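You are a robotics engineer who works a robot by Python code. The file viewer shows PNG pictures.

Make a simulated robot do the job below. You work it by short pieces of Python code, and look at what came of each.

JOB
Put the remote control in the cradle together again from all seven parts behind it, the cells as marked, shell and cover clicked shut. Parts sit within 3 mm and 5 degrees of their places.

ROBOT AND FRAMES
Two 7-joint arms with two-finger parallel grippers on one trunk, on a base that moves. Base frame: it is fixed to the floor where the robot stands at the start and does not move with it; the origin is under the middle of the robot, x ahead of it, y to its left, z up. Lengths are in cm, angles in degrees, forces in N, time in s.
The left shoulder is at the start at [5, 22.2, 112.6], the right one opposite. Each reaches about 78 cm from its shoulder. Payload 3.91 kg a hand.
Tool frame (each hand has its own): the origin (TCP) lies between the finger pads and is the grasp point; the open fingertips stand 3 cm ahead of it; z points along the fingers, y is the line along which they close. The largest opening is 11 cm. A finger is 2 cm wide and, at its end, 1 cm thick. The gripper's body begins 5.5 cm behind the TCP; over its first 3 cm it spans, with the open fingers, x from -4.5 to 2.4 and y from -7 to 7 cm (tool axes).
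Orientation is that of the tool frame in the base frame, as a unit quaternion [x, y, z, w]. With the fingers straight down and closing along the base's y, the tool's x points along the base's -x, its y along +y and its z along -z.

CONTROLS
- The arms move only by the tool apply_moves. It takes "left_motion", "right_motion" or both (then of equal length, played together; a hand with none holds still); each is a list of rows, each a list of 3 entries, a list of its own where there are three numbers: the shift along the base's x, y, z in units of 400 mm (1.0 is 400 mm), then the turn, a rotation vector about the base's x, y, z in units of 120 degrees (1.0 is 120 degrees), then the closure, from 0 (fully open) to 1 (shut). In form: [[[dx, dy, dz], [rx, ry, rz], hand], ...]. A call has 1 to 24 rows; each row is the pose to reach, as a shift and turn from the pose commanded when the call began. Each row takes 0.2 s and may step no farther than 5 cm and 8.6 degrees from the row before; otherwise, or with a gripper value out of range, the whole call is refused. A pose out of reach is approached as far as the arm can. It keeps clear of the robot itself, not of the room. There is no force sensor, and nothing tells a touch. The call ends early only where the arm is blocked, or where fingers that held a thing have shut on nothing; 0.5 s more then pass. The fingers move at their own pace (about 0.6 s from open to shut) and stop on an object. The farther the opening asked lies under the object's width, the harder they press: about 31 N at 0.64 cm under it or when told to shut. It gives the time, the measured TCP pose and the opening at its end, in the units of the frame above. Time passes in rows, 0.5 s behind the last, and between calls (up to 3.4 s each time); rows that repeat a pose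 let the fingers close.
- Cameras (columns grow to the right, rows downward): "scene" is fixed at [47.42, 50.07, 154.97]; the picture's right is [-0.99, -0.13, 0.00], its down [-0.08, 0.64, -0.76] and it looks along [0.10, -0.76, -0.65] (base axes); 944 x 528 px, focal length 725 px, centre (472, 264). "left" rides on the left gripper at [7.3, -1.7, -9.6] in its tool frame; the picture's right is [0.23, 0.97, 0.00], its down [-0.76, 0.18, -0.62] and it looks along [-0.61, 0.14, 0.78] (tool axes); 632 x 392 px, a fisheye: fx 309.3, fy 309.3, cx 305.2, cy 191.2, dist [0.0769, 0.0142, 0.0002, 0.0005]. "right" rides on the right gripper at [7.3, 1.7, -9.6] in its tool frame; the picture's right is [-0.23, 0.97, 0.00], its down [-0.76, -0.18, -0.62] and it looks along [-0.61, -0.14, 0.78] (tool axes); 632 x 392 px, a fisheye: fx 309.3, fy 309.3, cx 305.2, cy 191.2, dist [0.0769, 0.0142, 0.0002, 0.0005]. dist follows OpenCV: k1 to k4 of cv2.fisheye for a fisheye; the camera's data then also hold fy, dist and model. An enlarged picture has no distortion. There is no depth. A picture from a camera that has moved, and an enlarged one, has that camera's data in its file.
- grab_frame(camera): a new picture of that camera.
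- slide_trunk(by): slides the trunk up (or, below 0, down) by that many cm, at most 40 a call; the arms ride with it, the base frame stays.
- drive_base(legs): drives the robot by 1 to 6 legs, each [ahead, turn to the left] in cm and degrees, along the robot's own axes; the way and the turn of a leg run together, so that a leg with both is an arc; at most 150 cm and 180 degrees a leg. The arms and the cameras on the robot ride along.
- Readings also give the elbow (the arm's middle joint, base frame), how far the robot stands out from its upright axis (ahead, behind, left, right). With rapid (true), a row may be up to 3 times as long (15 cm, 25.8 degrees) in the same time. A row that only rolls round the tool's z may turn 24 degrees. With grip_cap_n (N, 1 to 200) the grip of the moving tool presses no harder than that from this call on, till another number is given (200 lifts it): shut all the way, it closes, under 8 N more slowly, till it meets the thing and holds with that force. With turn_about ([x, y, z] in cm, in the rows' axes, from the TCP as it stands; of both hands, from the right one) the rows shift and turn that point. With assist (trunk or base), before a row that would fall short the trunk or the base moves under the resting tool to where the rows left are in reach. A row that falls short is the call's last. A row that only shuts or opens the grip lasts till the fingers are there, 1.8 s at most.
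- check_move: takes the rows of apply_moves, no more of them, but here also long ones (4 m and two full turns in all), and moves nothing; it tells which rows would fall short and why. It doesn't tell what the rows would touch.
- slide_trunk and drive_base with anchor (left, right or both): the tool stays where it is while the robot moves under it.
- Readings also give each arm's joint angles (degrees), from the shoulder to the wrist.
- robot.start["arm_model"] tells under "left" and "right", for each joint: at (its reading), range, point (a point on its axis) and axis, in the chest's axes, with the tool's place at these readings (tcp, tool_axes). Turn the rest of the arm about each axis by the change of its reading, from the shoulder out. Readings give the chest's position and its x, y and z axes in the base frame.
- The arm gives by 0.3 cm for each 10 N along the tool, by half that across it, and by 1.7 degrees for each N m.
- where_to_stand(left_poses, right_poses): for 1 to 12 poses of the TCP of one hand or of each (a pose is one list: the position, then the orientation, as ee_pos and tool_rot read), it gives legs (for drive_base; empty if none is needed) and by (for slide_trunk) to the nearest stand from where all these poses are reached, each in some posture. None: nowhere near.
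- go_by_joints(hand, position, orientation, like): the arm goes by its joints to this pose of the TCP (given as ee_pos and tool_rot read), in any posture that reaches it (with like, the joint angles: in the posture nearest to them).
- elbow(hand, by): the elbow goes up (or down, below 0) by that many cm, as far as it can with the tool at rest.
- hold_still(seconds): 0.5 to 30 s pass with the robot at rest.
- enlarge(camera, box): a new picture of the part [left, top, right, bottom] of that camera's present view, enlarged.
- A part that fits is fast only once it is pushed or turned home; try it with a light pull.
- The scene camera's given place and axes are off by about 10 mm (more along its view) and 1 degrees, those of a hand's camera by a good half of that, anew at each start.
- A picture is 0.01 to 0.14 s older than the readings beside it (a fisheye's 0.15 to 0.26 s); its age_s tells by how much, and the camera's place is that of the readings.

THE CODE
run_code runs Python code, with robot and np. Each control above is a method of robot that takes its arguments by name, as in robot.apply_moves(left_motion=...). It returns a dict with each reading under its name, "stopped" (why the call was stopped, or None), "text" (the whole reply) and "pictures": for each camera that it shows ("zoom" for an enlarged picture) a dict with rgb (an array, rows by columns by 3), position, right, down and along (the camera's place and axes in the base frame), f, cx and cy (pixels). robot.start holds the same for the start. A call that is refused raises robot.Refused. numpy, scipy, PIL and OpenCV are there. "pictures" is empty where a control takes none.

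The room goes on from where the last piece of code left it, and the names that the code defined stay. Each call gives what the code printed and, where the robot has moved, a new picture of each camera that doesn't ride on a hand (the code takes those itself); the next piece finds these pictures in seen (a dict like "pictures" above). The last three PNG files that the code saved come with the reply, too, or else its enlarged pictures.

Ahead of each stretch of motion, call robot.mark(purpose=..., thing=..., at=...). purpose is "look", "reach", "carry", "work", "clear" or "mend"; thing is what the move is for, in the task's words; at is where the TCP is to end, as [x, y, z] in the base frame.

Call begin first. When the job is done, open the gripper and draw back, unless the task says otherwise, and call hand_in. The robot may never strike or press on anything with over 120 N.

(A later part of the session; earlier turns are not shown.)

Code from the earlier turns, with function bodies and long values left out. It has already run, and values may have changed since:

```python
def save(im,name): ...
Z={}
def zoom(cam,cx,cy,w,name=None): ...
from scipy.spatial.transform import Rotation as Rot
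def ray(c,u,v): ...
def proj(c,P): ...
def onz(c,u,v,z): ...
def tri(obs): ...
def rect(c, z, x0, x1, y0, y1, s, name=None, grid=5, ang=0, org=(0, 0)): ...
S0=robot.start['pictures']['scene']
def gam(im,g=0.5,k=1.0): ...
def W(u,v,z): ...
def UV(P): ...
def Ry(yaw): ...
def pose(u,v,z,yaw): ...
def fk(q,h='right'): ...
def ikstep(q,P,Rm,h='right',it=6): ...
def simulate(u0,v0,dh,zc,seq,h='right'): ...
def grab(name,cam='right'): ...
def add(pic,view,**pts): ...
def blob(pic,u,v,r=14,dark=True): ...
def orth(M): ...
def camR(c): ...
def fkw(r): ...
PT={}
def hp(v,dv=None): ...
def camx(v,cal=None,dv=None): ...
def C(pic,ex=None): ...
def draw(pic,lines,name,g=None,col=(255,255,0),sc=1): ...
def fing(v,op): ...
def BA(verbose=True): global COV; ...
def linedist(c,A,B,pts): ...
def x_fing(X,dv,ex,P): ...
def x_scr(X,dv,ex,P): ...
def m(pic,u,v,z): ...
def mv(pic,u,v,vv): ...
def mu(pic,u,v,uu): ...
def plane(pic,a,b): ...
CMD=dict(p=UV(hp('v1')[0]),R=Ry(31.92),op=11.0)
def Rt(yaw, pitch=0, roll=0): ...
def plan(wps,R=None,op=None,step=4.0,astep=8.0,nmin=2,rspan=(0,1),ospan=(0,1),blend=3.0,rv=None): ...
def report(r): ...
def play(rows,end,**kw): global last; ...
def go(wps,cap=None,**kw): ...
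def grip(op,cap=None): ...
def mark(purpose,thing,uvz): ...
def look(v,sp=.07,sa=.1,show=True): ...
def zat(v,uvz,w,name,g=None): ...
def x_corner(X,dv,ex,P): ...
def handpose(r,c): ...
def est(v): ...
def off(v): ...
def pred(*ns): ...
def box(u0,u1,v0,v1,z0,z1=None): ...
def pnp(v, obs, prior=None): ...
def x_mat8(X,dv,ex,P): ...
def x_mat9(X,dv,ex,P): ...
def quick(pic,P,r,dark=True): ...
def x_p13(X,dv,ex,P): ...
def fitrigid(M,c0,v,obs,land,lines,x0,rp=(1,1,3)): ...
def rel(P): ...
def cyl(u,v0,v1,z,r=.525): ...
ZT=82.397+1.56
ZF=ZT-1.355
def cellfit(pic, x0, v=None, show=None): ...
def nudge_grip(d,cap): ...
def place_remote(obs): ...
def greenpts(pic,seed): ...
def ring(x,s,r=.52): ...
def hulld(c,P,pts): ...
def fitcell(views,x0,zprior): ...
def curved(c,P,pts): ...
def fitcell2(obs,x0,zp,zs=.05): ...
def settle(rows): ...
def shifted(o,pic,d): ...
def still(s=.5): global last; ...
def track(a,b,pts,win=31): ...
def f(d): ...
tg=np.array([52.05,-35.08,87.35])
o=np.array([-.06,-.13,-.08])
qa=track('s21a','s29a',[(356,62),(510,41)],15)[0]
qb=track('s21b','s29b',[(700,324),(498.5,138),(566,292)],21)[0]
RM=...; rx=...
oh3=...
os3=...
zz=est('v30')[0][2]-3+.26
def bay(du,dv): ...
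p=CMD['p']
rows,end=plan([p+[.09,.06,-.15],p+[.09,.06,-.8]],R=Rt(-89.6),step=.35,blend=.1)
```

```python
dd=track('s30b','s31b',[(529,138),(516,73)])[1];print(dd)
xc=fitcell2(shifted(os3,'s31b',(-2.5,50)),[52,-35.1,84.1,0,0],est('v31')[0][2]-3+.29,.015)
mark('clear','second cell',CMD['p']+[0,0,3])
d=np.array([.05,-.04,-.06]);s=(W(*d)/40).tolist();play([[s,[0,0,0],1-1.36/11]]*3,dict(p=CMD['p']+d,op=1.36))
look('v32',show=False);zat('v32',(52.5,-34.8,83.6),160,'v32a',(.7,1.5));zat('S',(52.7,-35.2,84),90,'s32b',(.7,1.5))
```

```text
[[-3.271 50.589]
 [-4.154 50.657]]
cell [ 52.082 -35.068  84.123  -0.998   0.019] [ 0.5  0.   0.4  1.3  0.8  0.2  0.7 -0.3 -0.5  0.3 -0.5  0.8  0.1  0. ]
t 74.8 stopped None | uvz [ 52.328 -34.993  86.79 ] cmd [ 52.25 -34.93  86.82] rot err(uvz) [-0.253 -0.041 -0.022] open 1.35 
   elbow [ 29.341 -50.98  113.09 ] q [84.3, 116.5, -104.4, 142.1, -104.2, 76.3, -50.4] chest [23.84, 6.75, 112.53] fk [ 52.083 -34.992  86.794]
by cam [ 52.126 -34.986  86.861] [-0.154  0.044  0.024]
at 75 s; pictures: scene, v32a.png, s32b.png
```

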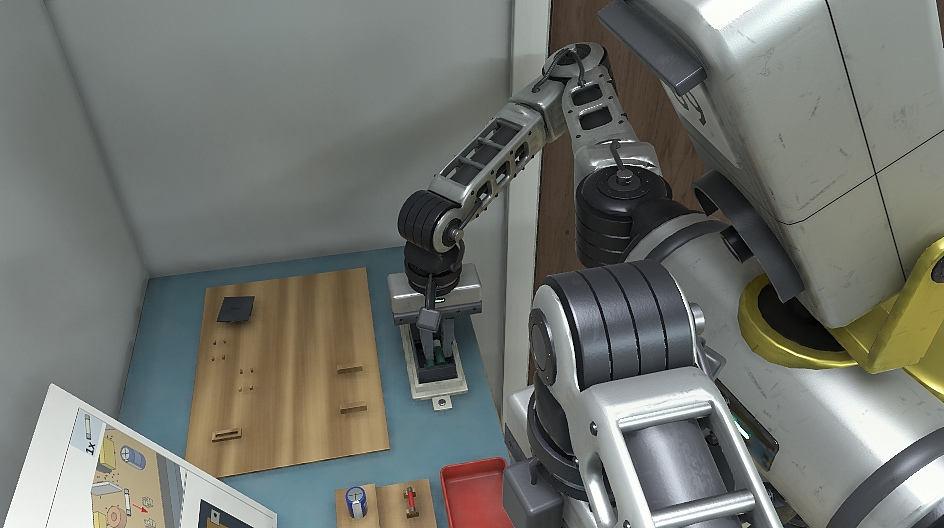

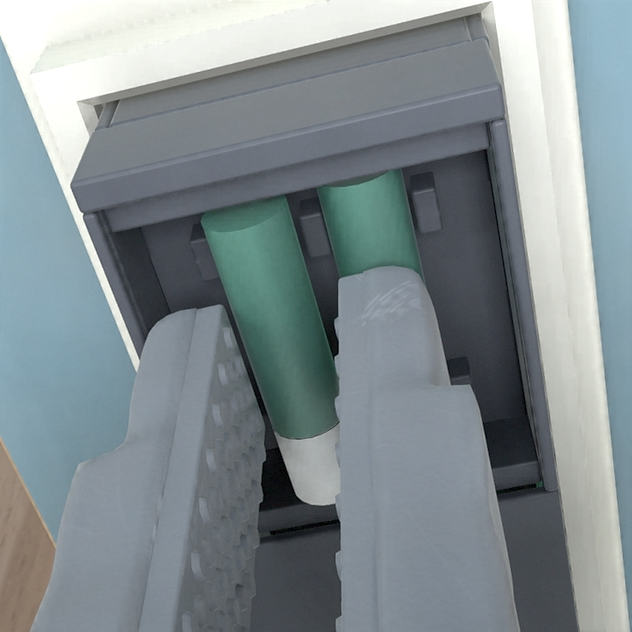

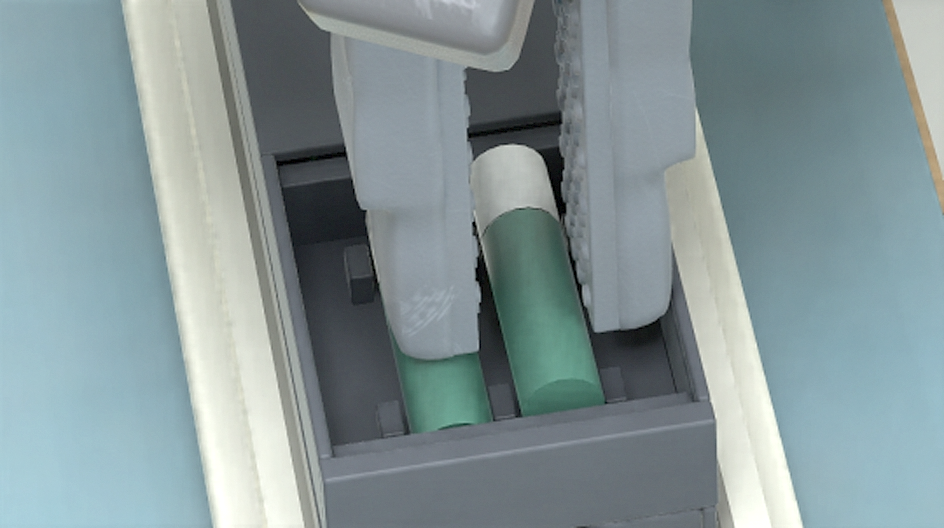

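```python
xc=fitcell2([('s32b','band',[(490,221),(525,207),(552,214)]),('s32b','plus',[(477,157),(508,144),(535,151)]),('s32b','side',[(497,300),(583,315),(521,395),(601,392)]),('v32a','band',[(280,436),(305,438),(333,428)]),('v32a','side',[(230,310),(315,305),(262,405)]),('v32a','end',[(222,232),(255,226)])],[52,-35.1,83.7,0,0],83.7,.2)
p=CMD['p'].copy();c=np.array([52.71+.08,-35.15+.1,0])
mark('work','second cell',(52.71,-35.15,86.7))
go([p+[0,0,1.1],c+[0,0,87.95]],step=.6,op=.45,ospan=(.55,1),blend=.4,nmin=4)
rows,end=plan([c+[0,0,86.35]],step=.4);play(settle(rows),end)
look('v33',show=False);zat('v33',(52.7,-34.8,83.4),160,'v33a',(.7,1.5));zat('S',(52.7,-35.2,84),90,'s33b',(.7,1.5))
```

```text
cell [ 52.051 -35.147  83.725   0.857   0.633] [ 1.  -1.2 -1.7 -0.3 -1.5 -1.9 -0.5 -1.1 -1.5 -2.6  2.1  1.9  2.8  1.4 -1.2  2.6 -1.4 -0.5  0.1]
t 76.3 stopped None | uvz [ 52.735 -35.101  87.85 ] cmd [ 52.79 -35.05  87.95] rot err(uvz) [-0.253 -0.041  0.137] open 0.72 
   elbow [ 29.854 -51.21  112.94 ] q [84.9, 116.2, -101.6, 141.5, -101.5, 78.4, -51.2] chest [23.84, 6.74, 112.53] fk [ 52.687 -35.165  87.873]
t 77.8 stopped None | uvz [ 52.783 -35.118  86.69 ] cmd [ 52.79 -35.05  86.35] rot err(uvz) [-0.346 -0.108  0.137] open 0.41 
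   elbow [ 30.37  -51.556 113.3  ] q [83.6, 115.3, -103.8, 140.7, -103.9, 75.7, -50.7] chest [23.82, 6.96, 112.49] fk [ 52.812 -35.035  86.643]
by cam [ 52.887 -35.234  86.66 ] [-0.263 -0.139  0.07 ]
at 78 s; pictures: scene, v33a.png, s33b.png
```

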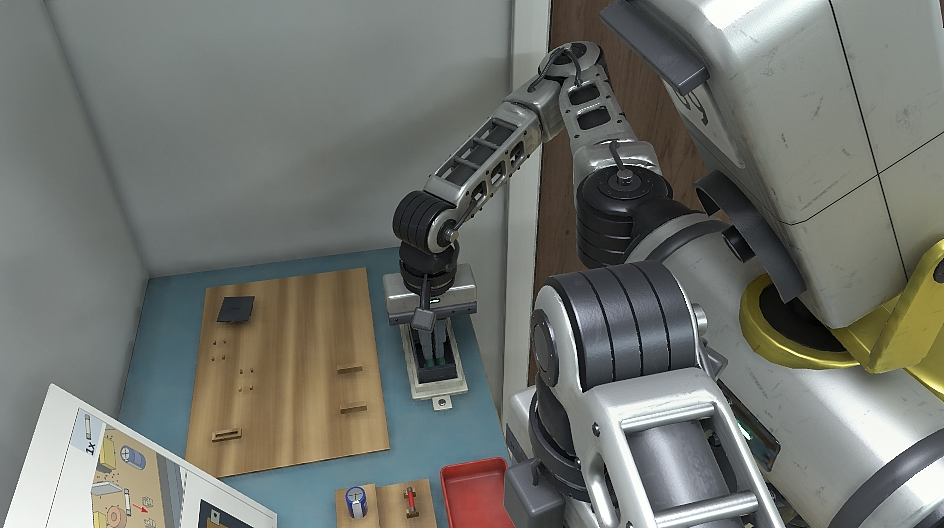

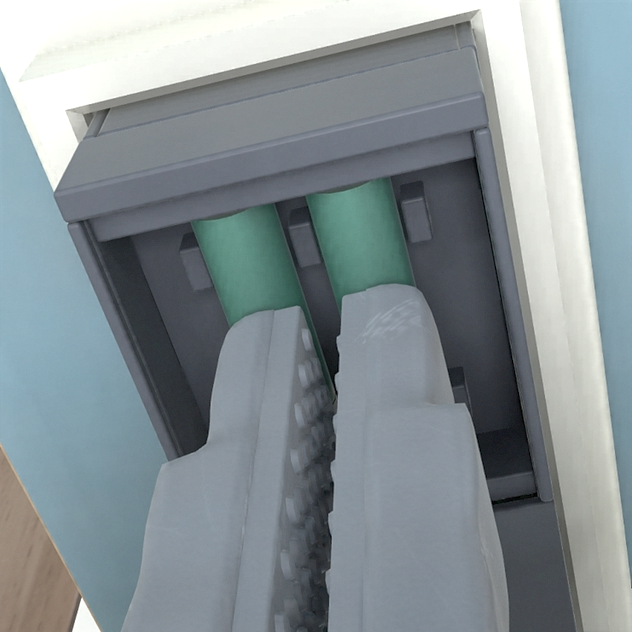

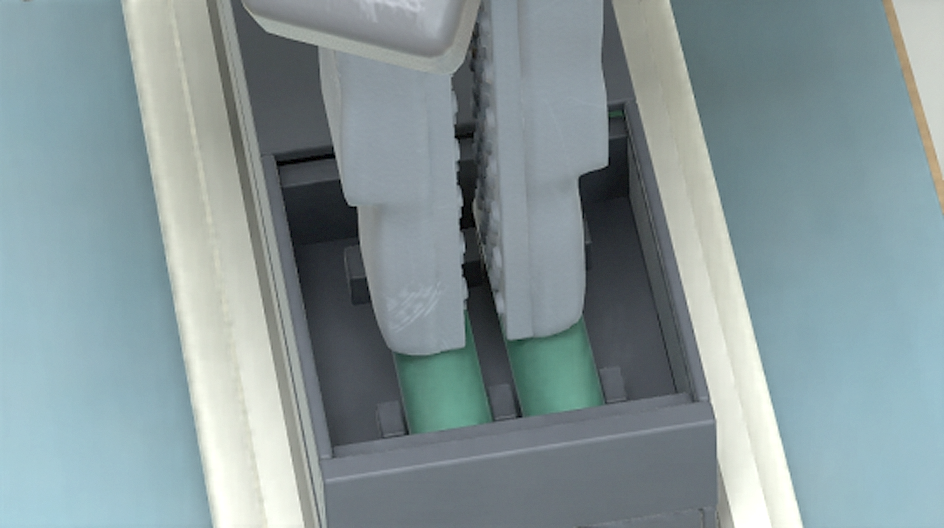

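```python
CV={k:PT[k].copy() for k in('c_fn','c_nn','c_np','c_fp')};cc=np.mean([UV(P) for P in CV.values()],0)
a=UV(CV['c_np']+CV['c_fp']-CV['c_nn']-CV['c_fn']);b=UV(CV['c_fp']+CV['c_fn']-CV['c_nn']-CV['c_np'])
cy=(np.degrees(np.arctan2(-a[0],a[1]))+np.degrees(np.arctan2(b[1],b[0])))/2;print(cc,cy,np.linalg.norm(a)/2,np.linalg.norm(b)/2)
def crel(P): return Rot.from_euler('z',-cy,degrees=True).apply(UV(P)-cc)
for ob in[[('cover2',665,357),('h1cov',366,226)],[('cover2',703,206),('h1cov',240,217)],[('cover2',635,420),('h1cov',433,249)],[('cover2',214,433),('h1cov',517,431)],[('cover2',703,206),('v4d',564,479),('h1cov',240,217)],[('cover2',655,357),('h1cov',366,232)]]:
    P,e=tri([(C(p),u,v) for p,u,v in ob]);print(crel(P),e)
print([crel(onz(C('cover2'),*p,cc[2])) for p in[(385,236),(569,228),(374,273),(558,266)]])
p=CMD['p'].copy();tg=cc+[0,0,3-.25];o=np.array([.0,-.12,-.05])
rows,end=plan([p+[0,0,3.2],tg-o+[0,0,5],tg-o],op=5.9,R=Rt(-90+cy-.05),ospan=(.2,.6),rspan=(.2,.8),blend=2.8,step=3.6)
print(len(rows),robot.check_move(right_motion=rows)['text'])
```

```text
[ 79.983 -52.334  81.481] -9.20279121484889 5.284513915336531 4.542232752240049
[-2.168  1.037 -0.736] [0.002 0.002]
[-2.253 -1.027 -0.432] [0.041 0.041]
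[-2.286  2.674 -0.124] [0.003 0.003]
[ 2.289  2.601 -0.175] [0.005 0.005]
[-2.247 -1.047 -0.498] [0.078 0.076 0.019]
[-2.06   1.038 -0.704] [0.017 0.017]
[array([ 1.03 , -0.284,  0.   ]), array([-0.991, -0.32 ,  0.   ]), array([1.02 , 0.315, 0.   ]), array([-0.995,  0.296,  0.   ])]
15 every row is in reach
at 78 s; pictures: scene
```

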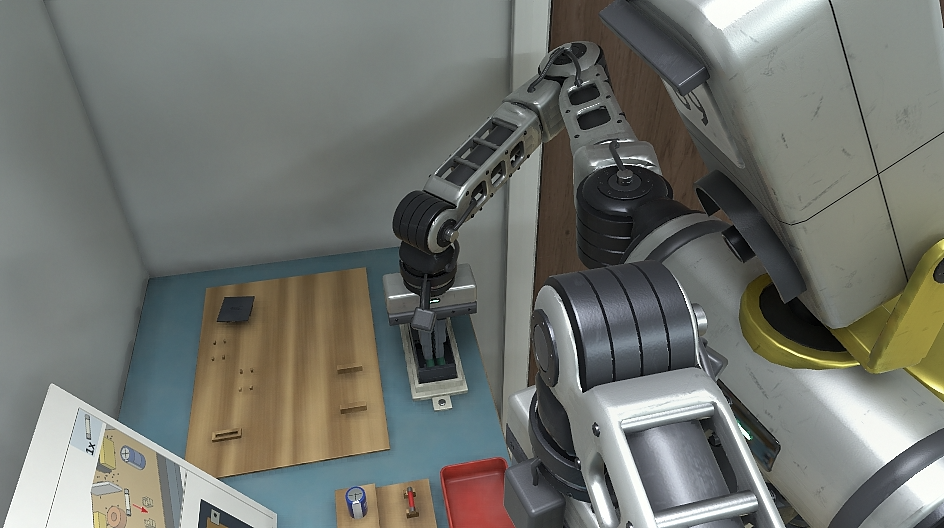

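```python
mark('reach','battery cover',tg)
play(settle(settle(rows)),end)
look('v34',show=False);zat('v34',cc+[0,.3,0],170,'v34a',(.7,1.6));zat('S',cc,90,'s34c',(.7,1.5));zat('S',(52.7,-42,83),200,'s34a',(.7,1.5));zat('S',(52.7,-34,83.5),90,'s34b',(.7,1.7));pred('v34a')
save(gam(Z['v34a']['rgb'],.7,1.6),'v34a.png');save(gam(Z['s34c']['rgb'],.7,1.6),'s34c.png')
```

```text
t 81.3 stopped None | uvz [ 79.988 -52.216  84.19 ] cmd [ 79.983 -52.214  84.281] rot err(uvz) [ 0.098  0.059 -0.092] open 5.87 
   elbow [ 52.743 -45.585 109.88 ] q [77.6, 68.8, -93.2, 46.6, -82.9, 76.2, -90.7] chest [23.88, 6.79, 112.64] fk [ 79.967 -52.248  84.194]
by cam [ 79.909 -52.312  84.184] [ 0.044 -0.005 -0.096]
v34a {'c_fn': [526, 463], 'c_nn': [234, 518], 'c_np': [101, 209], 'c_fp': [460, 125]}
at 81 s; pictures: scene, s34b.png, v34a.png, s34c.png
```

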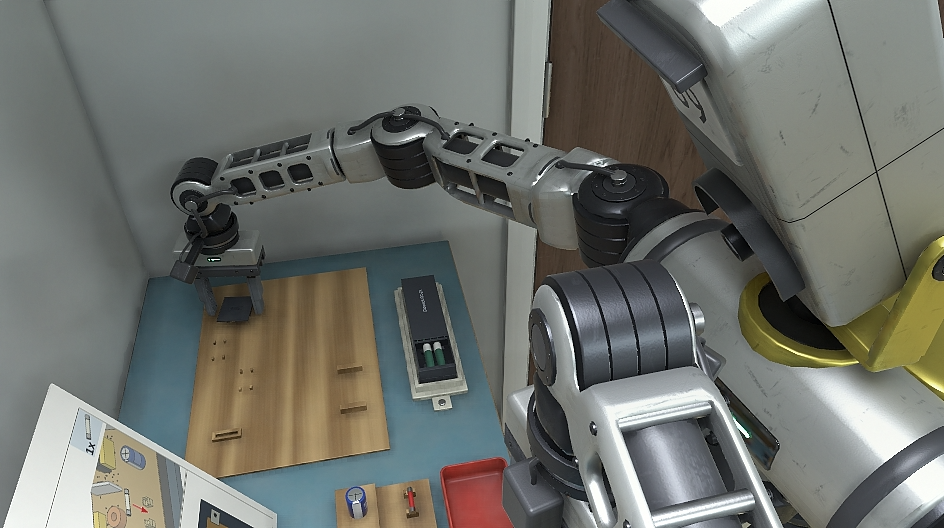

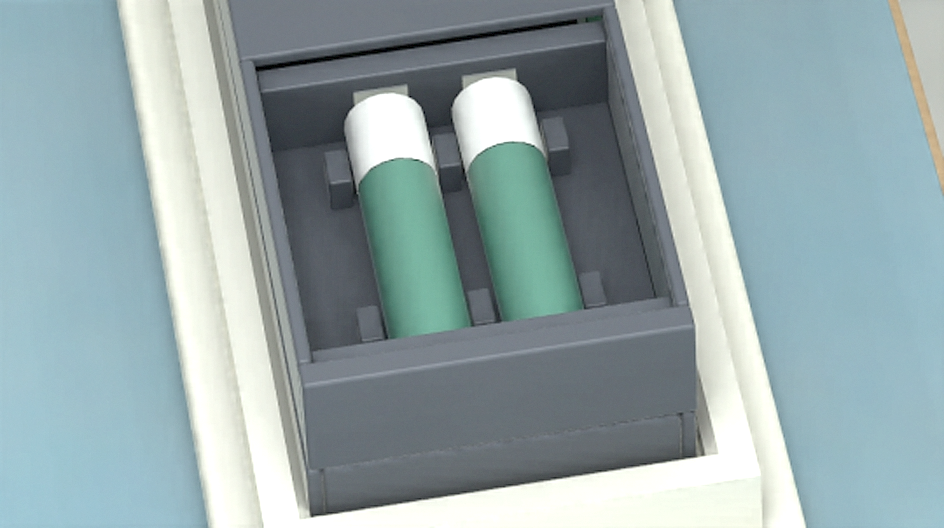

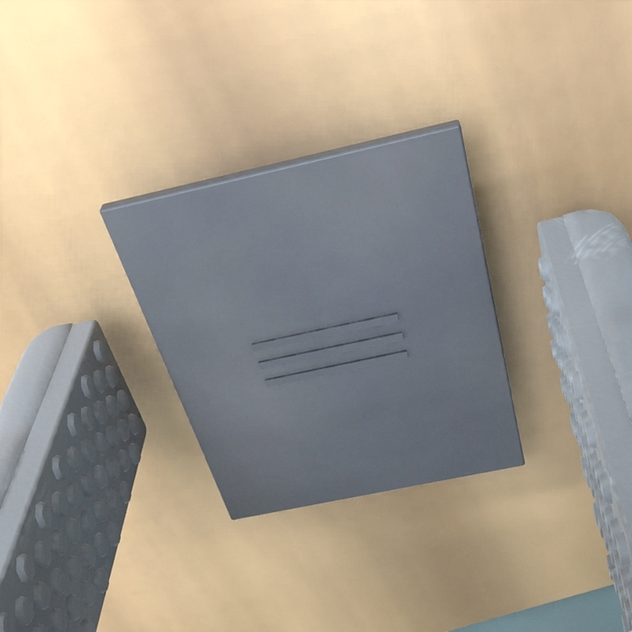

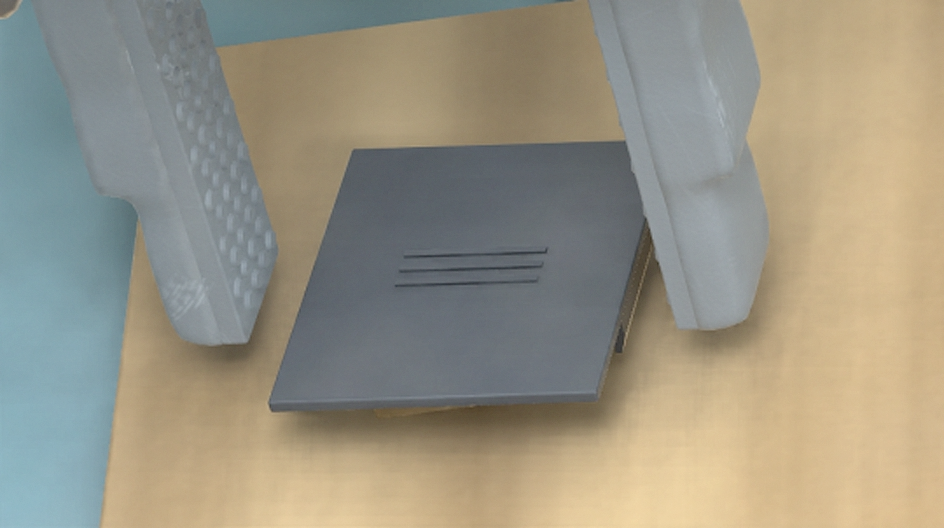

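```python
pnp('v34',[('v34a',524.5,464.5,'c_fn'),('v34a',232,520,'c_nn'),('v34a',100,211,'c_np'),('v34a',459,126,'c_fp')]);e=est('v34')[0]
qa=track('s21a','s34a',[(356,62),(510,41)],15)[0];qb=track('s29b','s34b',[tuple(qb[0]),(306,383)],15)[0]
RM,rx=place_remote([('s34a','s_fn',qa[0]),('s34a','s_nn',qa[1]),('s34b','s_np',qb[0]),('s34b','s_fp',qb[1])]);print(bay(0,6.41))
r=grip(0,cap=15)
if 4.1<r['right_opening']<4.7:
    p=CMD['p'].copy();tg=np.r_[bay(0,6.41)+[0,e[1]-cc[1]],87.75];o=np.array([-.08,-.13,-.12])
    mark('carry','battery cover',tg-[0,0,.7])
    rows,end=plan([p+[0,0,6],tg-o+[0,0,2.6],tg-o],R=Rt(-89.95),rspan=(.2,.8),blend=3,step=3.5)
    t=robot.check_move(right_motion=rows)['text'];print(t)
    if 'every row' in t: play(settle(settle(settle(rows))),end)
look('v35',show=False);zat('v35',(52.7,-34.5,84.3),180,'v35a',(.7,1.6));zat('S',(52.7,-35.2,84.3),90,'s35b',(.7,1.6))
```

```text
v34 res [ 0.4  0.4  1.  -0.8 -0.6 -0.3 -0.4  0.5] 
 est (array([ 79.973, -52.262,  84.166]), array([ 0.075,  0.017, -9.329])) off [-0.01  -0.048 -0.114]
remote [ 52.7   -41.564   0.209] [ 0.2 -0.1 -0.3  0.5  2.2 -0.4 -2.2  0.1]
[ 52.707 -35.154]
t 82.3 stopped None | uvz [ 79.991 -52.238  84.21 ] cmd [ 79.983 -52.214  84.281] rot err(uvz) [ 0.     0.    -0.092] open 4.5 
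   elbow [ 52.907 -45.261 110.05 ] q [77.6, 68.8, -93.2, 46.6, -82.9, 76.2, -90.7] chest [23.88, 6.79, 112.64] fk [ 79.967 -52.248  84.194]
every row is in reach
t 86.0 stopped None | uvz [ 52.807 -35.168  87.76 ] cmd [ 52.787 -34.953  87.87 ] rot err(uvz) [ 0.187  0.133 -0.245] open 4.49 
   elbow [ 29.628 -51.068 112.66 ] q [87.1, 116.5, -103.6, 141.5, -101.8, 78.9, -51.0] chest [23.97, 6.76, 112.49] fk [ 52.754 -35.079  87.68 ]
by cam [ 52.785 -34.987  87.869] [ 0.169  0.026 -0.178]
at 86 s; pictures: scene, v35a.png, s35b.png
```

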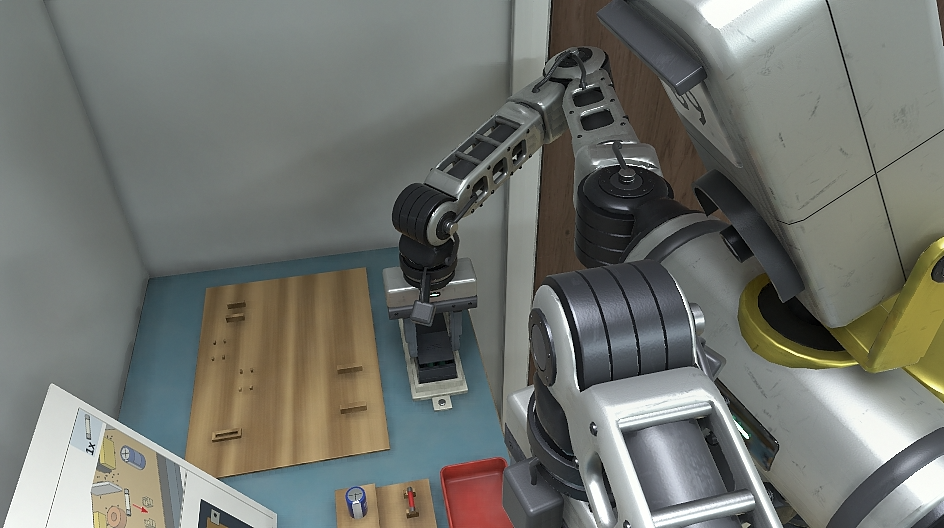

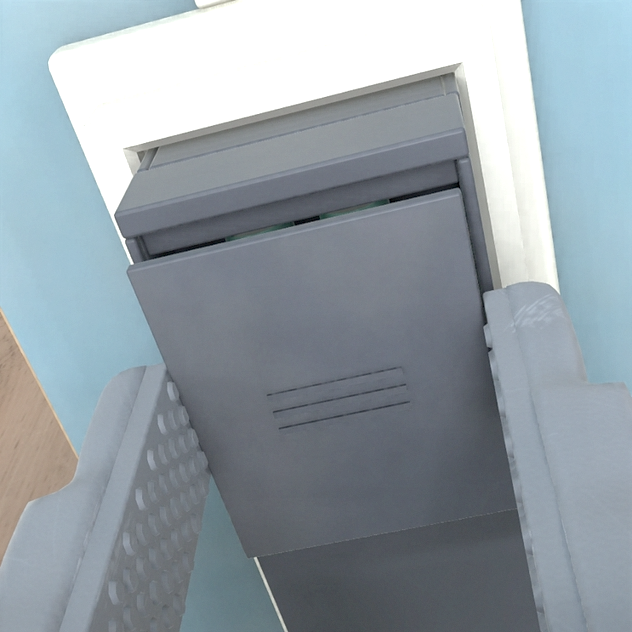

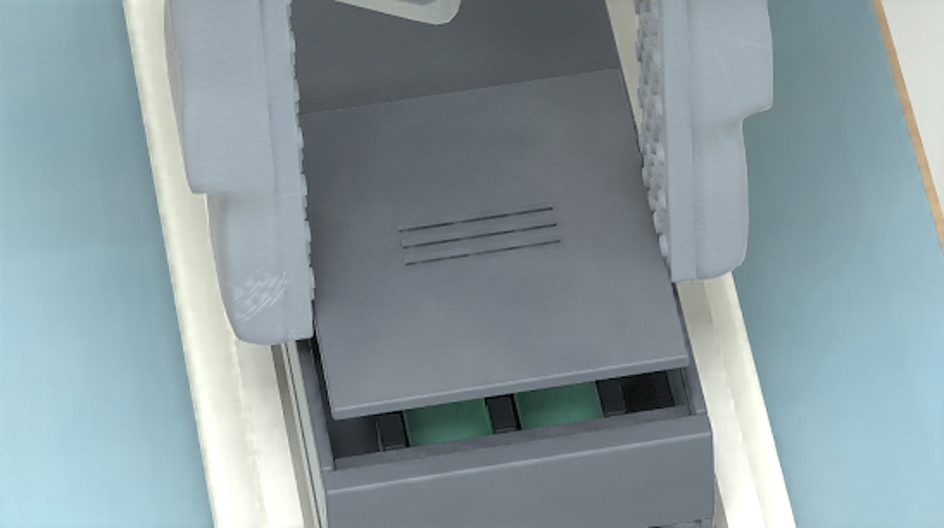

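```python
Rc=Rot.from_euler('z',-cy,degrees=True);CV0={k:Rc.apply(P-W(*cc)) for k,P in CV.items()}
PT['r_np'],PT['r_fp']=RM['s_np'],RM['s_fp']
Q,x=fitrigid(CV0,np.zeros(3),'v35',[('v35a','c_np',(126.5,272)),('v35a','c_fp',(461,192)),('v35a','c_nn',(248,559)),('s35b','c_fp',(331,408)),('s35b','c_np',(689,355.5)),('s35b','c_nn',(619,69))],[('v35a','r_np',(113.5,216)),('v35a','r_fp',(464.5,127))],[],[52.7,-35.1,85.05])
for k in Q: print(k,Q[k])
print('target',bay(0,6.41),'yaw',rx[2]-.27)
print('opening corners',m('v35a',139,236,ZT),m('v35a',455,160,ZT),m('s35b',335,469,ZT),m('s35b',693,415,ZT),m('s34b',254,60,ZT),m('s34b',601,8,ZT))
print('outer',m('s35b',326,490,ZT),m('s35b',712,430,ZT),m('v35a',113.5,216,ZT),m('v35a',464.5,127,ZT))
```

```text
res [-0.4 -1.1 -0.1  1.1  0.1 -1.   1.2  0.3 -1.2 -0.3 -0.5 -0.8  0.7  0.1 -0.3  1.   0.3  0.6 -0.2 -1.2 -0.4 -1.6  0.2 -0.2 -0.6]
centre [ 52.708 -35.128  85.016] rot(u,v,z) [ 0.269  0.565 -0.557] sd [0.011 0.037 0.042 0.297 0.404 0.167] 
hand (array([ 52.7  , -35.079,  87.674]), array([ 0.189,  0.05 , -0.217])) [-0.087 -0.127 -0.196]
c_fn [ 54.961 -37.8    84.98 ]
c_nn [ 50.423 -37.741  85.025]
c_np [ 50.452 -32.455  85.052]
c_fp [ 54.998 -32.517  85.006]
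target [ 52.707 -35.154] yaw -0.06059731975675284
opening corners [ 50.437 -32.438  83.957] [ 55.004 -32.458  83.957] [ 55.033 -32.451  83.957] [ 50.412 -32.428  83.957] [ 55.022 -37.827  83.957] [ 50.414 -37.836  83.957]
outer [ 55.195 -32.122  83.957] [ 50.22  -32.125  83.957] [ 50.201 -32.076  83.957] [ 55.208 -32.058  83.957]
at 86 s; pictures: none, as the robot has not moved
```

```python
p=CMD['p'];rows,end=plan([p+[-.01,-.04,-.2],p+[-.02,-.09,-.77]],R=Rt(-89.8),step=.3,blend=.1);play(settle(settle(rows)),end)
look('v36',show=False);zat('v36',(52.7,-34.7,84.1),180,'v36a',(.7,1.6));zat('S',(52.7,-35.2,84.3),90,'s36b',(.7,1.6))
print(track('s35b','s36b',[(712,430),(326,490),(400,231),(558,241)],21)[1])
```

```text
t 87.3 stopped None | uvz [ 52.796 -35.016  87.02 ] cmd [ 52.767 -35.043  87.1  ] rot err(uvz) [0.093 0.067 0.178] open 4.49 
   elbow [ 29.664 -51.239 112.92 ] q [86.3, 116.0, -104.7, 140.9, -103.0, 77.4, -51.3] chest [23.95, 6.77, 112.5] fk [ 52.818 -35.172  87.03 ]
by cam [ 52.683 -35.16   87.165] [0.206 0.029 0.229]
[[  0.04    0.201]
 [ -0.005   0.333]
 [ 75.009  -7.446]
 [-11.027  -1.541]]
at 87 s; pictures: scene, v36a.png, s36b.png
```

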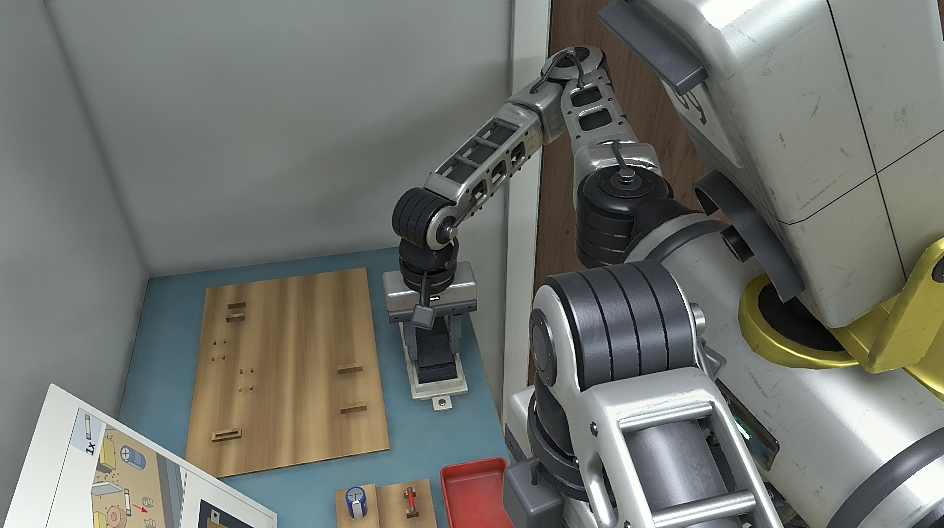

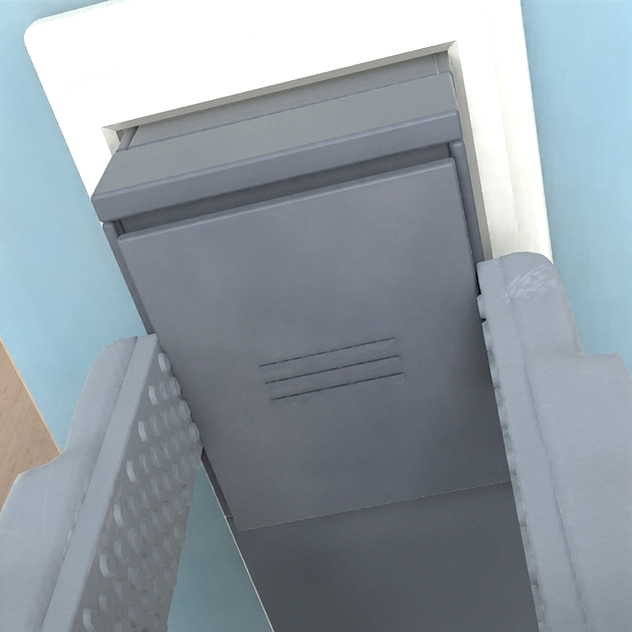

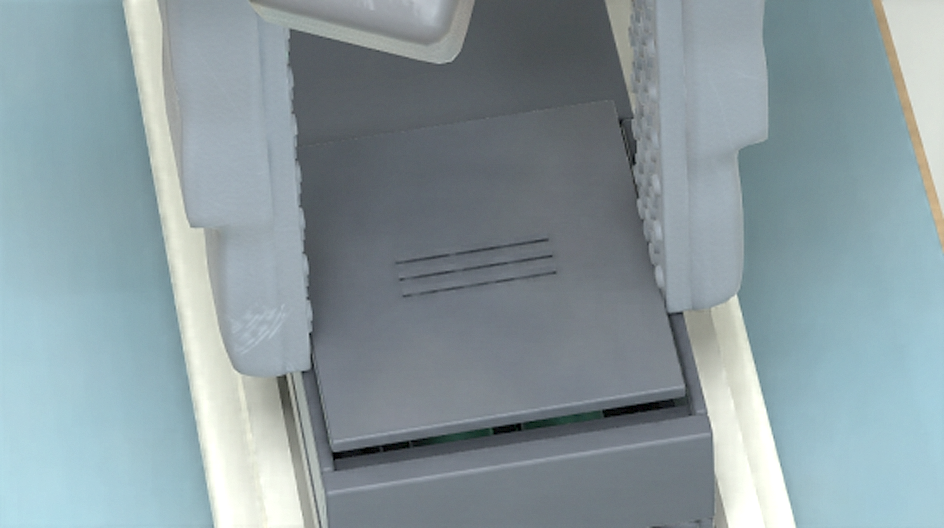

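```python
PT['r_nc']=RM['s_nc']
Q,x=fitrigid(CV0,np.zeros(3),'v36',[('v36a','c_np',(117.5,242)),('v36a','c_fp',(454,161)),('v36a','c_nn',(239,531)),('s36b','c_fp',(329,442)),('s36b','c_np',(686,386.5)),('s36b','c_nn',(613,99.5))],[('v36a','r_np',(91,201)),('v36a','r_fp',(458,110)),('v36a','r_nc',(226,518))],[],[52.7,-35.1,84.35])
for k in Q: print(k,Q[k])
print('opening corners',m('v36a',117,220,ZT),m('v36a',449,143,ZT),m('v36a',233,517,ZT),m('s36b',620,120,ZT))
```

```text
res [-0.5 -1.3  0.3  1.2  0.3 -0.6  1.9  0.3 -1.4 -0.3 -0.5 -0.5  0.2 -0.4 -0.2  1.3  0.2  0.1  0.2  0.8 -0.   0.3 -0.4 -0.7  0.2 -0.3 -0.7]
centre [ 52.774 -35.183  84.371] rot(u,v,z) [ 0.153  0.806 -0.114] sd [0.011 0.035 0.042 0.298 0.407 0.167] 
hand (array([ 52.765, -35.138,  87.03 ]), array([0.156, 0.009, 0.334])) [-0.002 -0.095 -0.07 ]
c_fn [ 55.047 -37.836  84.331]
c_nn [ 50.509 -37.813  84.396]
c_np [ 50.498 -32.527  84.411]
c_fp [ 55.043 -32.553  84.347]
opening corners [ 50.448 -32.431  83.957] [ 55.021 -32.437  83.957] [ 50.337 -37.865  83.957] [ 50.415 -37.835  83.957]
at 87 s; pictures: none, as the robot has not moved
```

```python
rows,end=plan([CMD['p']+[-.045,.05,-.03]]);play(settle(rows),end)
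zat('S',(52.7,-35.2,84.3),90,'s37b',(.7,1.6))
q=track('s36b','s37b',[(329,442),(686,386.5),(613,99.5)],15)[0];print([m('s37b',*a,84.36) for a in q])
mark('clear','battery cover',CMD['p']+[0,0,1.5])
grip(5.3)
look('v38',show=False);zat('v38',(52.7,-34.7,84.1),180,'v38a',(.7,1.6));zat('S',(52.7,-35.2,84.3),90,'s38b',(.7,1.6))
```

```text
t 88.0 stopped None | uvz [ 52.771 -34.997  87.02 ] cmd [ 52.722 -34.993  87.07 ] rot err(uvz) [ 0.067 -0.093  0.178] open 4.49 
   elbow [ 29.664 -51.239 112.92 ] q [86.3, 116.1, -104.7, 141.1, -103.2, 77.4, -51.2] chest [23.97, 6.76, 112.49] fk [ 52.8   -35.164  87.037]
[array([ 55.047, -32.549,  84.36 ]), array([ 50.445, -32.546,  84.36 ]), array([ 50.483, -37.83 ,  84.36 ])]
t 88.6 stopped None | uvz [ 52.648 -35.018  86.92 ] cmd [ 52.722 -34.993  87.07 ] rot err(uvz) [0.093 0.067 0.337] open 5.27 
   elbow [ 29.718 -51.268 113.1  ] q [86.2, 116.2, -105.0, 141.3, -103.5, 77.2, -51.1] chest [23.97, 6.76, 112.49] fk [ 52.659 -35.111  86.923]
by cam [ 52.585 -35.054  87.036] [ 0.097 -0.052  0.259]
at 89 s; pictures: scene, s37b.png, v38a.png, s38b.png
```

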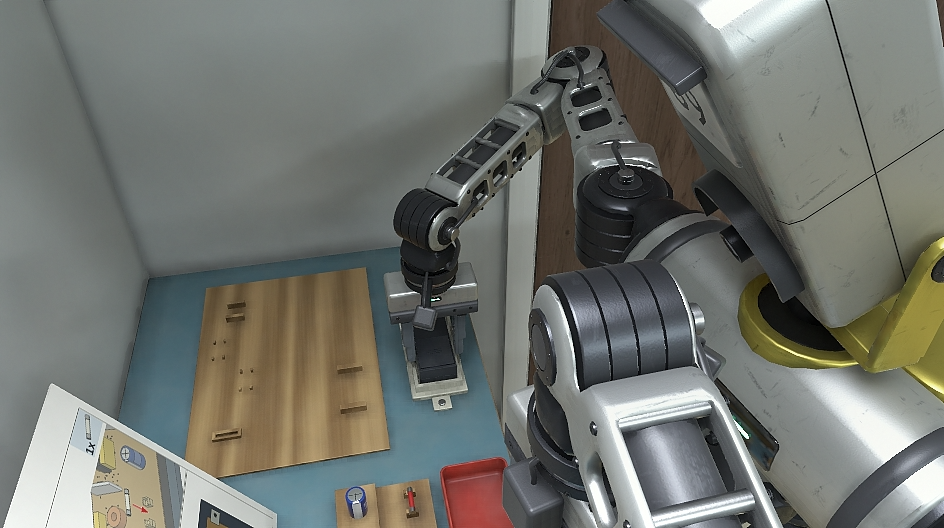

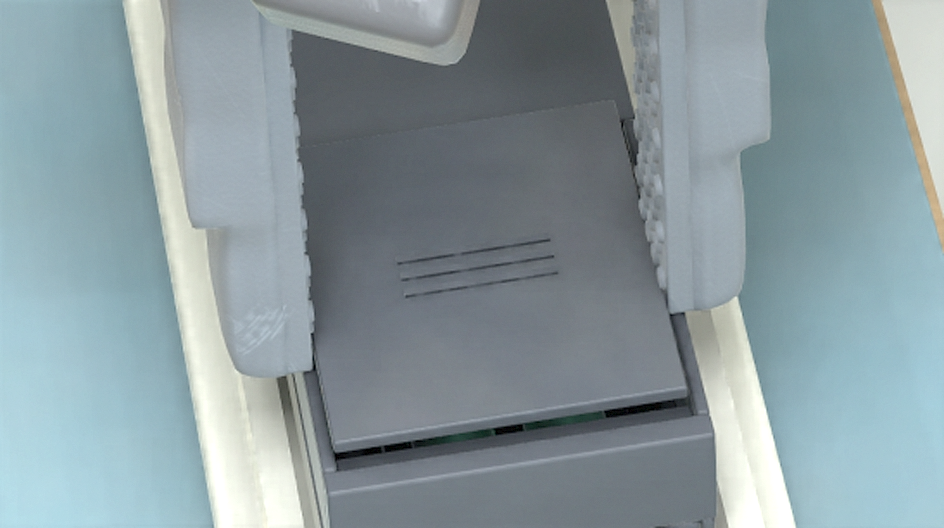

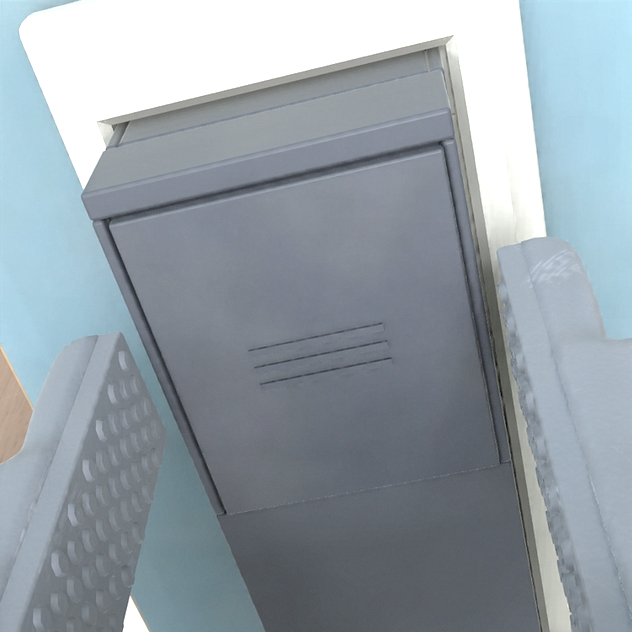

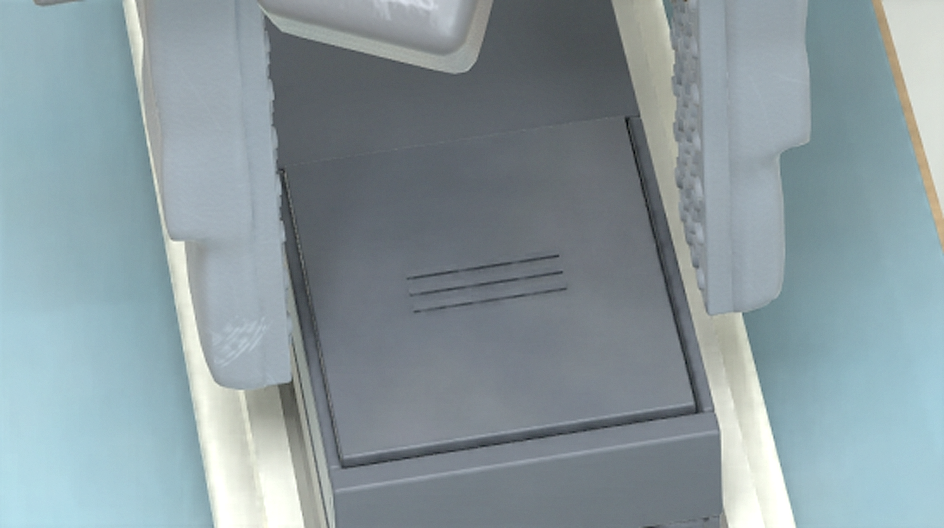

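```python
p=CMD['p'].copy();c=np.array([52.65+.04,-35.14+.09,0])
mark('work','battery cover',(52.65,-35.14,87.0))
go([c+[0,0,88.0]],step=.5,op=0.0,ospan=(.4,1),nmin=6)
rows,end=plan([c+[0,0,86.3]],step=.35);play(settle(rows),end)
look('v39',show=False);zat('v39',(52.7,-34.7,84.0),180,'v39a',(.7,1.6));zat('S',(52.7,-35.2,84.3),90,'s39b',(.7,1.6))
```

```text
t 91.2 stopped None | uvz [ 52.595 -35.169  87.99 ] cmd [ 52.69 -35.05  88.  ] rot err(uvz) [ 0.067 -0.093  0.178] open 0.08 
   elbow [ 29.475 -51.143 113.02 ] q [86.5, 117.1, -102.8, 141.7, -101.6, 78.9, -51.7] chest [23.97, 6.76, 112.49] fk [ 52.615 -35.263  87.845]
t 92.9 stopped None | uvz [ 52.808 -35.074  87.1  ] cmd [ 52.69 -35.05  86.3 ] rot err(uvz) [-0.053 -0.32   0.084] open 0.08 
   elbow [ 29.715 -51.215 112.92 ] q [85.4, 116.0, -104.5, 141.2, -103.7, 76.8, -50.9] chest [23.85, 6.86, 112.62] fk [ 52.694 -35.076  87.079]
by cam [ 52.591 -35.17   86.958] [-0.208 -0.298  0.087]
at 93 s; pictures: scene, v39a.png, s39b.png
```

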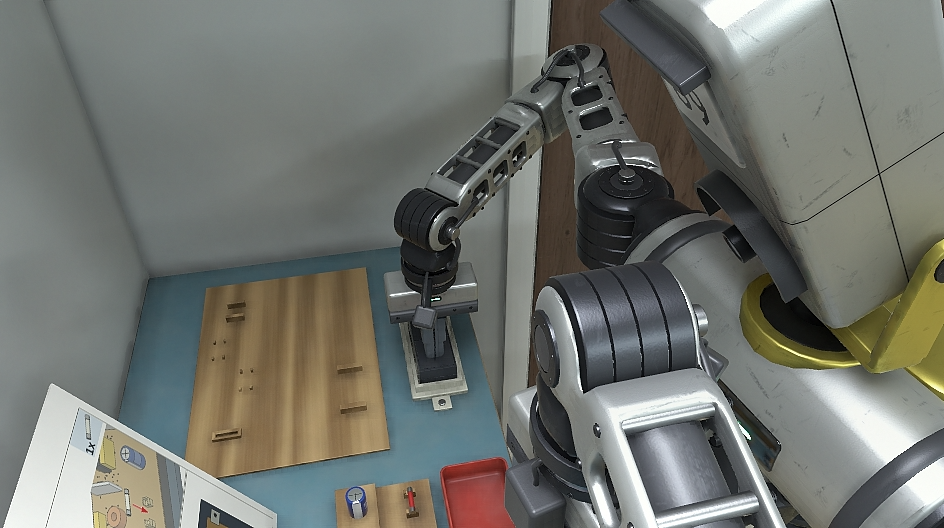

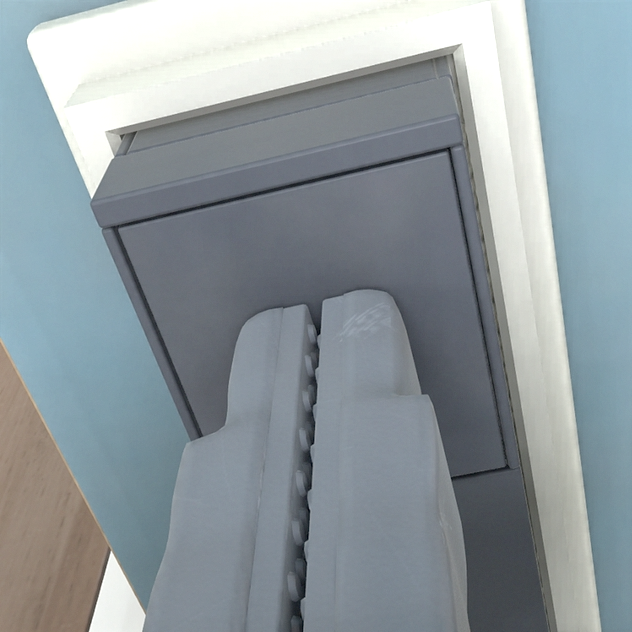

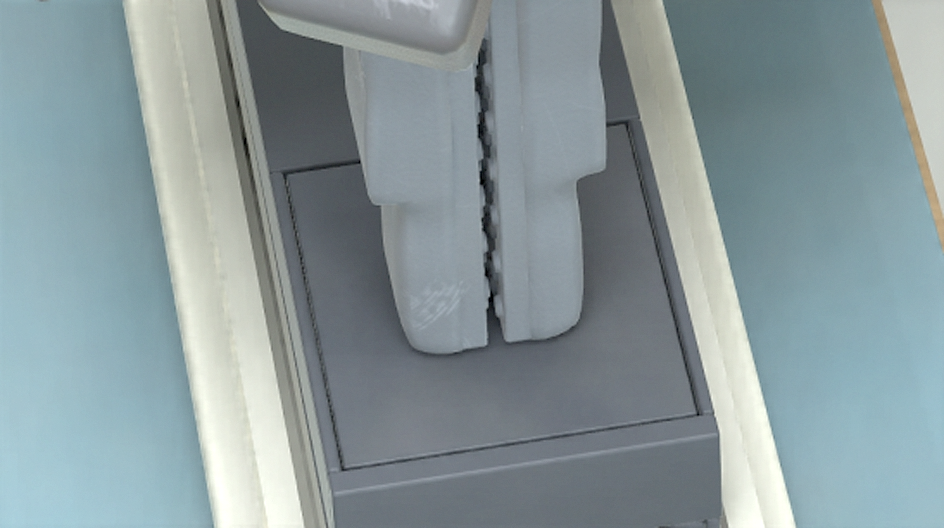

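```python
p=CMD['p'].copy();tg=np.array([62.5,-40,98.0])
mark('clear','remote control',tg)
rows,end=plan([p+[.1,0,3],tg],op=11,ospan=(.3,.9),blend=2,step=2.5)
print(robot.check_move(right_motion=rows)['text'])
play(settle(rows),end,grip_cap_n=200)
look('v40',show=False);zat('v40',(53,-40,83),260,'v40a',(.7,1.6));zat('S',(52.7,-35.2,84.3),90,'s40b',(.7,1.6));zat('S',(52.7,-41,83),250,'s40a',(.7,1.5))
print(track('s39b','s40b',[(627,124),(697,413),(343,467),(286,176),(718,433)],11)[1])
```

```text
every row is in reach
t 95.1 stopped None | uvz [ 62.482 -39.906  98.08 ] cmd [ 62.5 -40.   98. ] rot err(uvz) [ 0.32  -0.053  0.084] open 10.81 
   elbow [ 36.233 -51.82  112.37 ] q [92.2, 103.4, -82.4, 118.1, -85.6, 98.7, -62.4] chest [23.92, 6.92, 112.38] fk [ 62.528 -39.918  98.013]
by cam [ 62.5   -39.95   98.075] [ 0.321 -0.144  0.154]
[[-0.185 -1.348]
 [-0.777 -2.56 ]
 [-0.289 -2.659]
 [-0.095 -2.245]
 [-0.146 -2.503]]
at 95 s; pictures: scene, v40a.png, s40b.png, s40a.png
```

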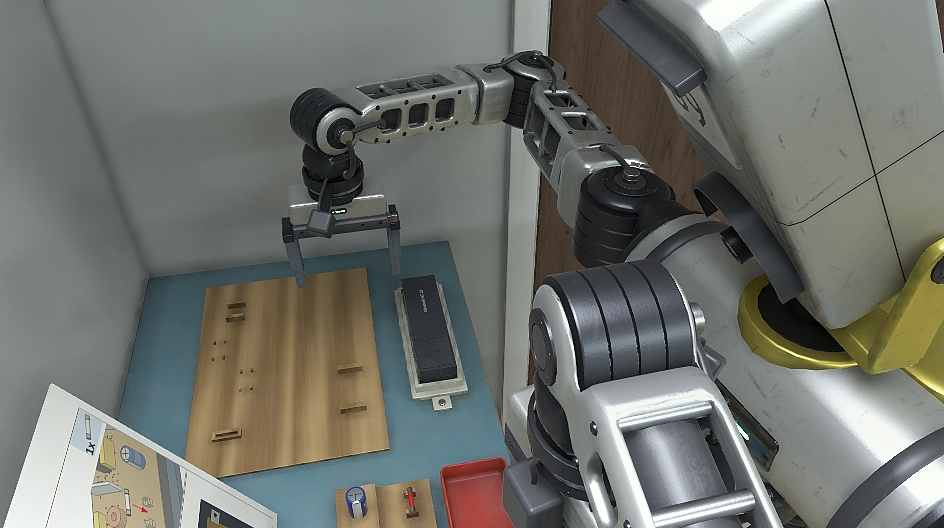

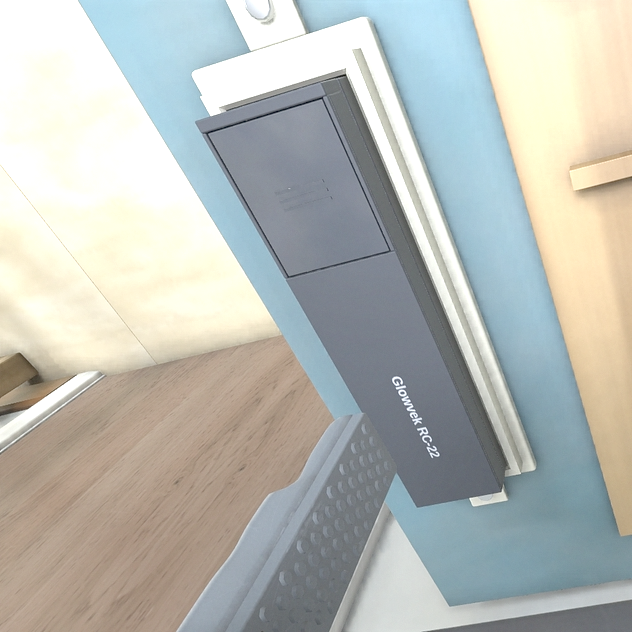

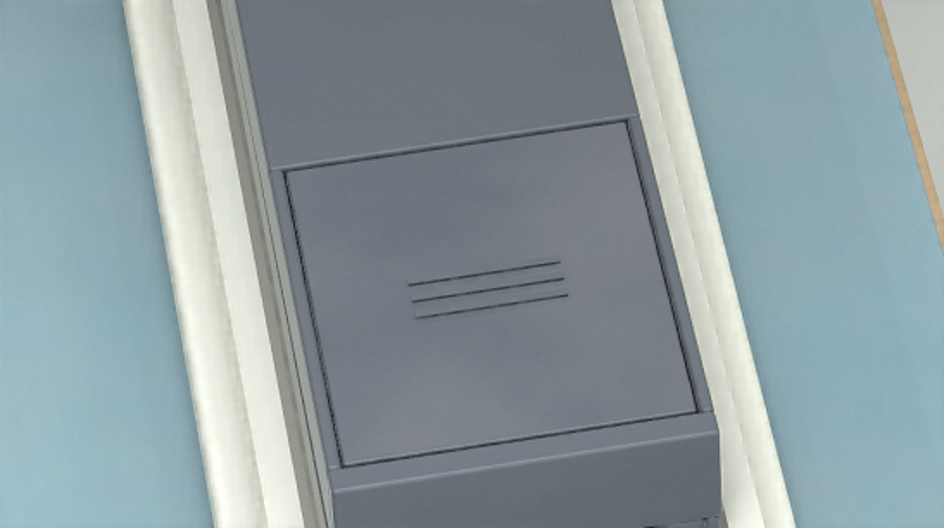

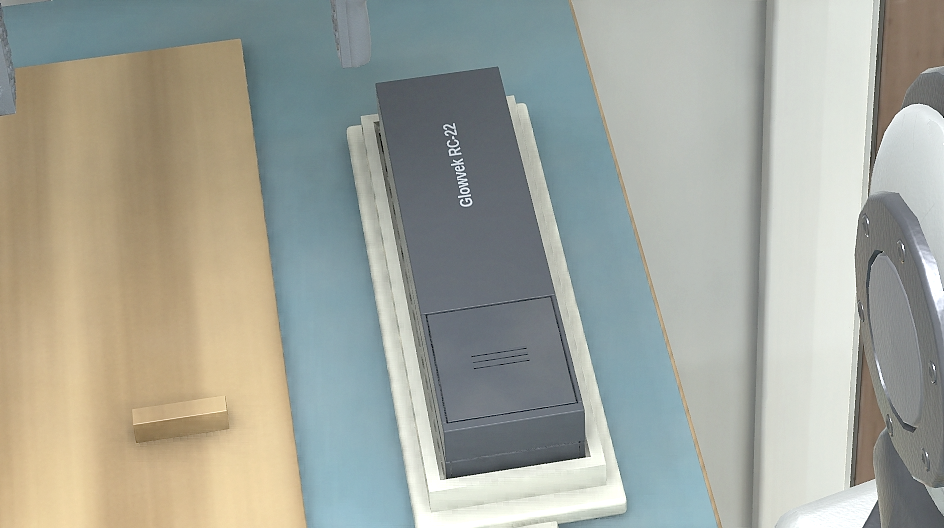

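```python
zat('v40',(55,-48,82.6),70,'e1',(.6,2.5));zat('v40',(55,-35,82.6),90,'e2',(.6,2.5))
now=robot.grab_frame(camera='scene')['pictures']['scene']['rgb']
save(np.vstack([S0['rgb'][240:,:540],now[240:,:540]]),'cmp.png')
```

```text
at 95 s; pictures: e1.png, e2.png, cmp.png
```

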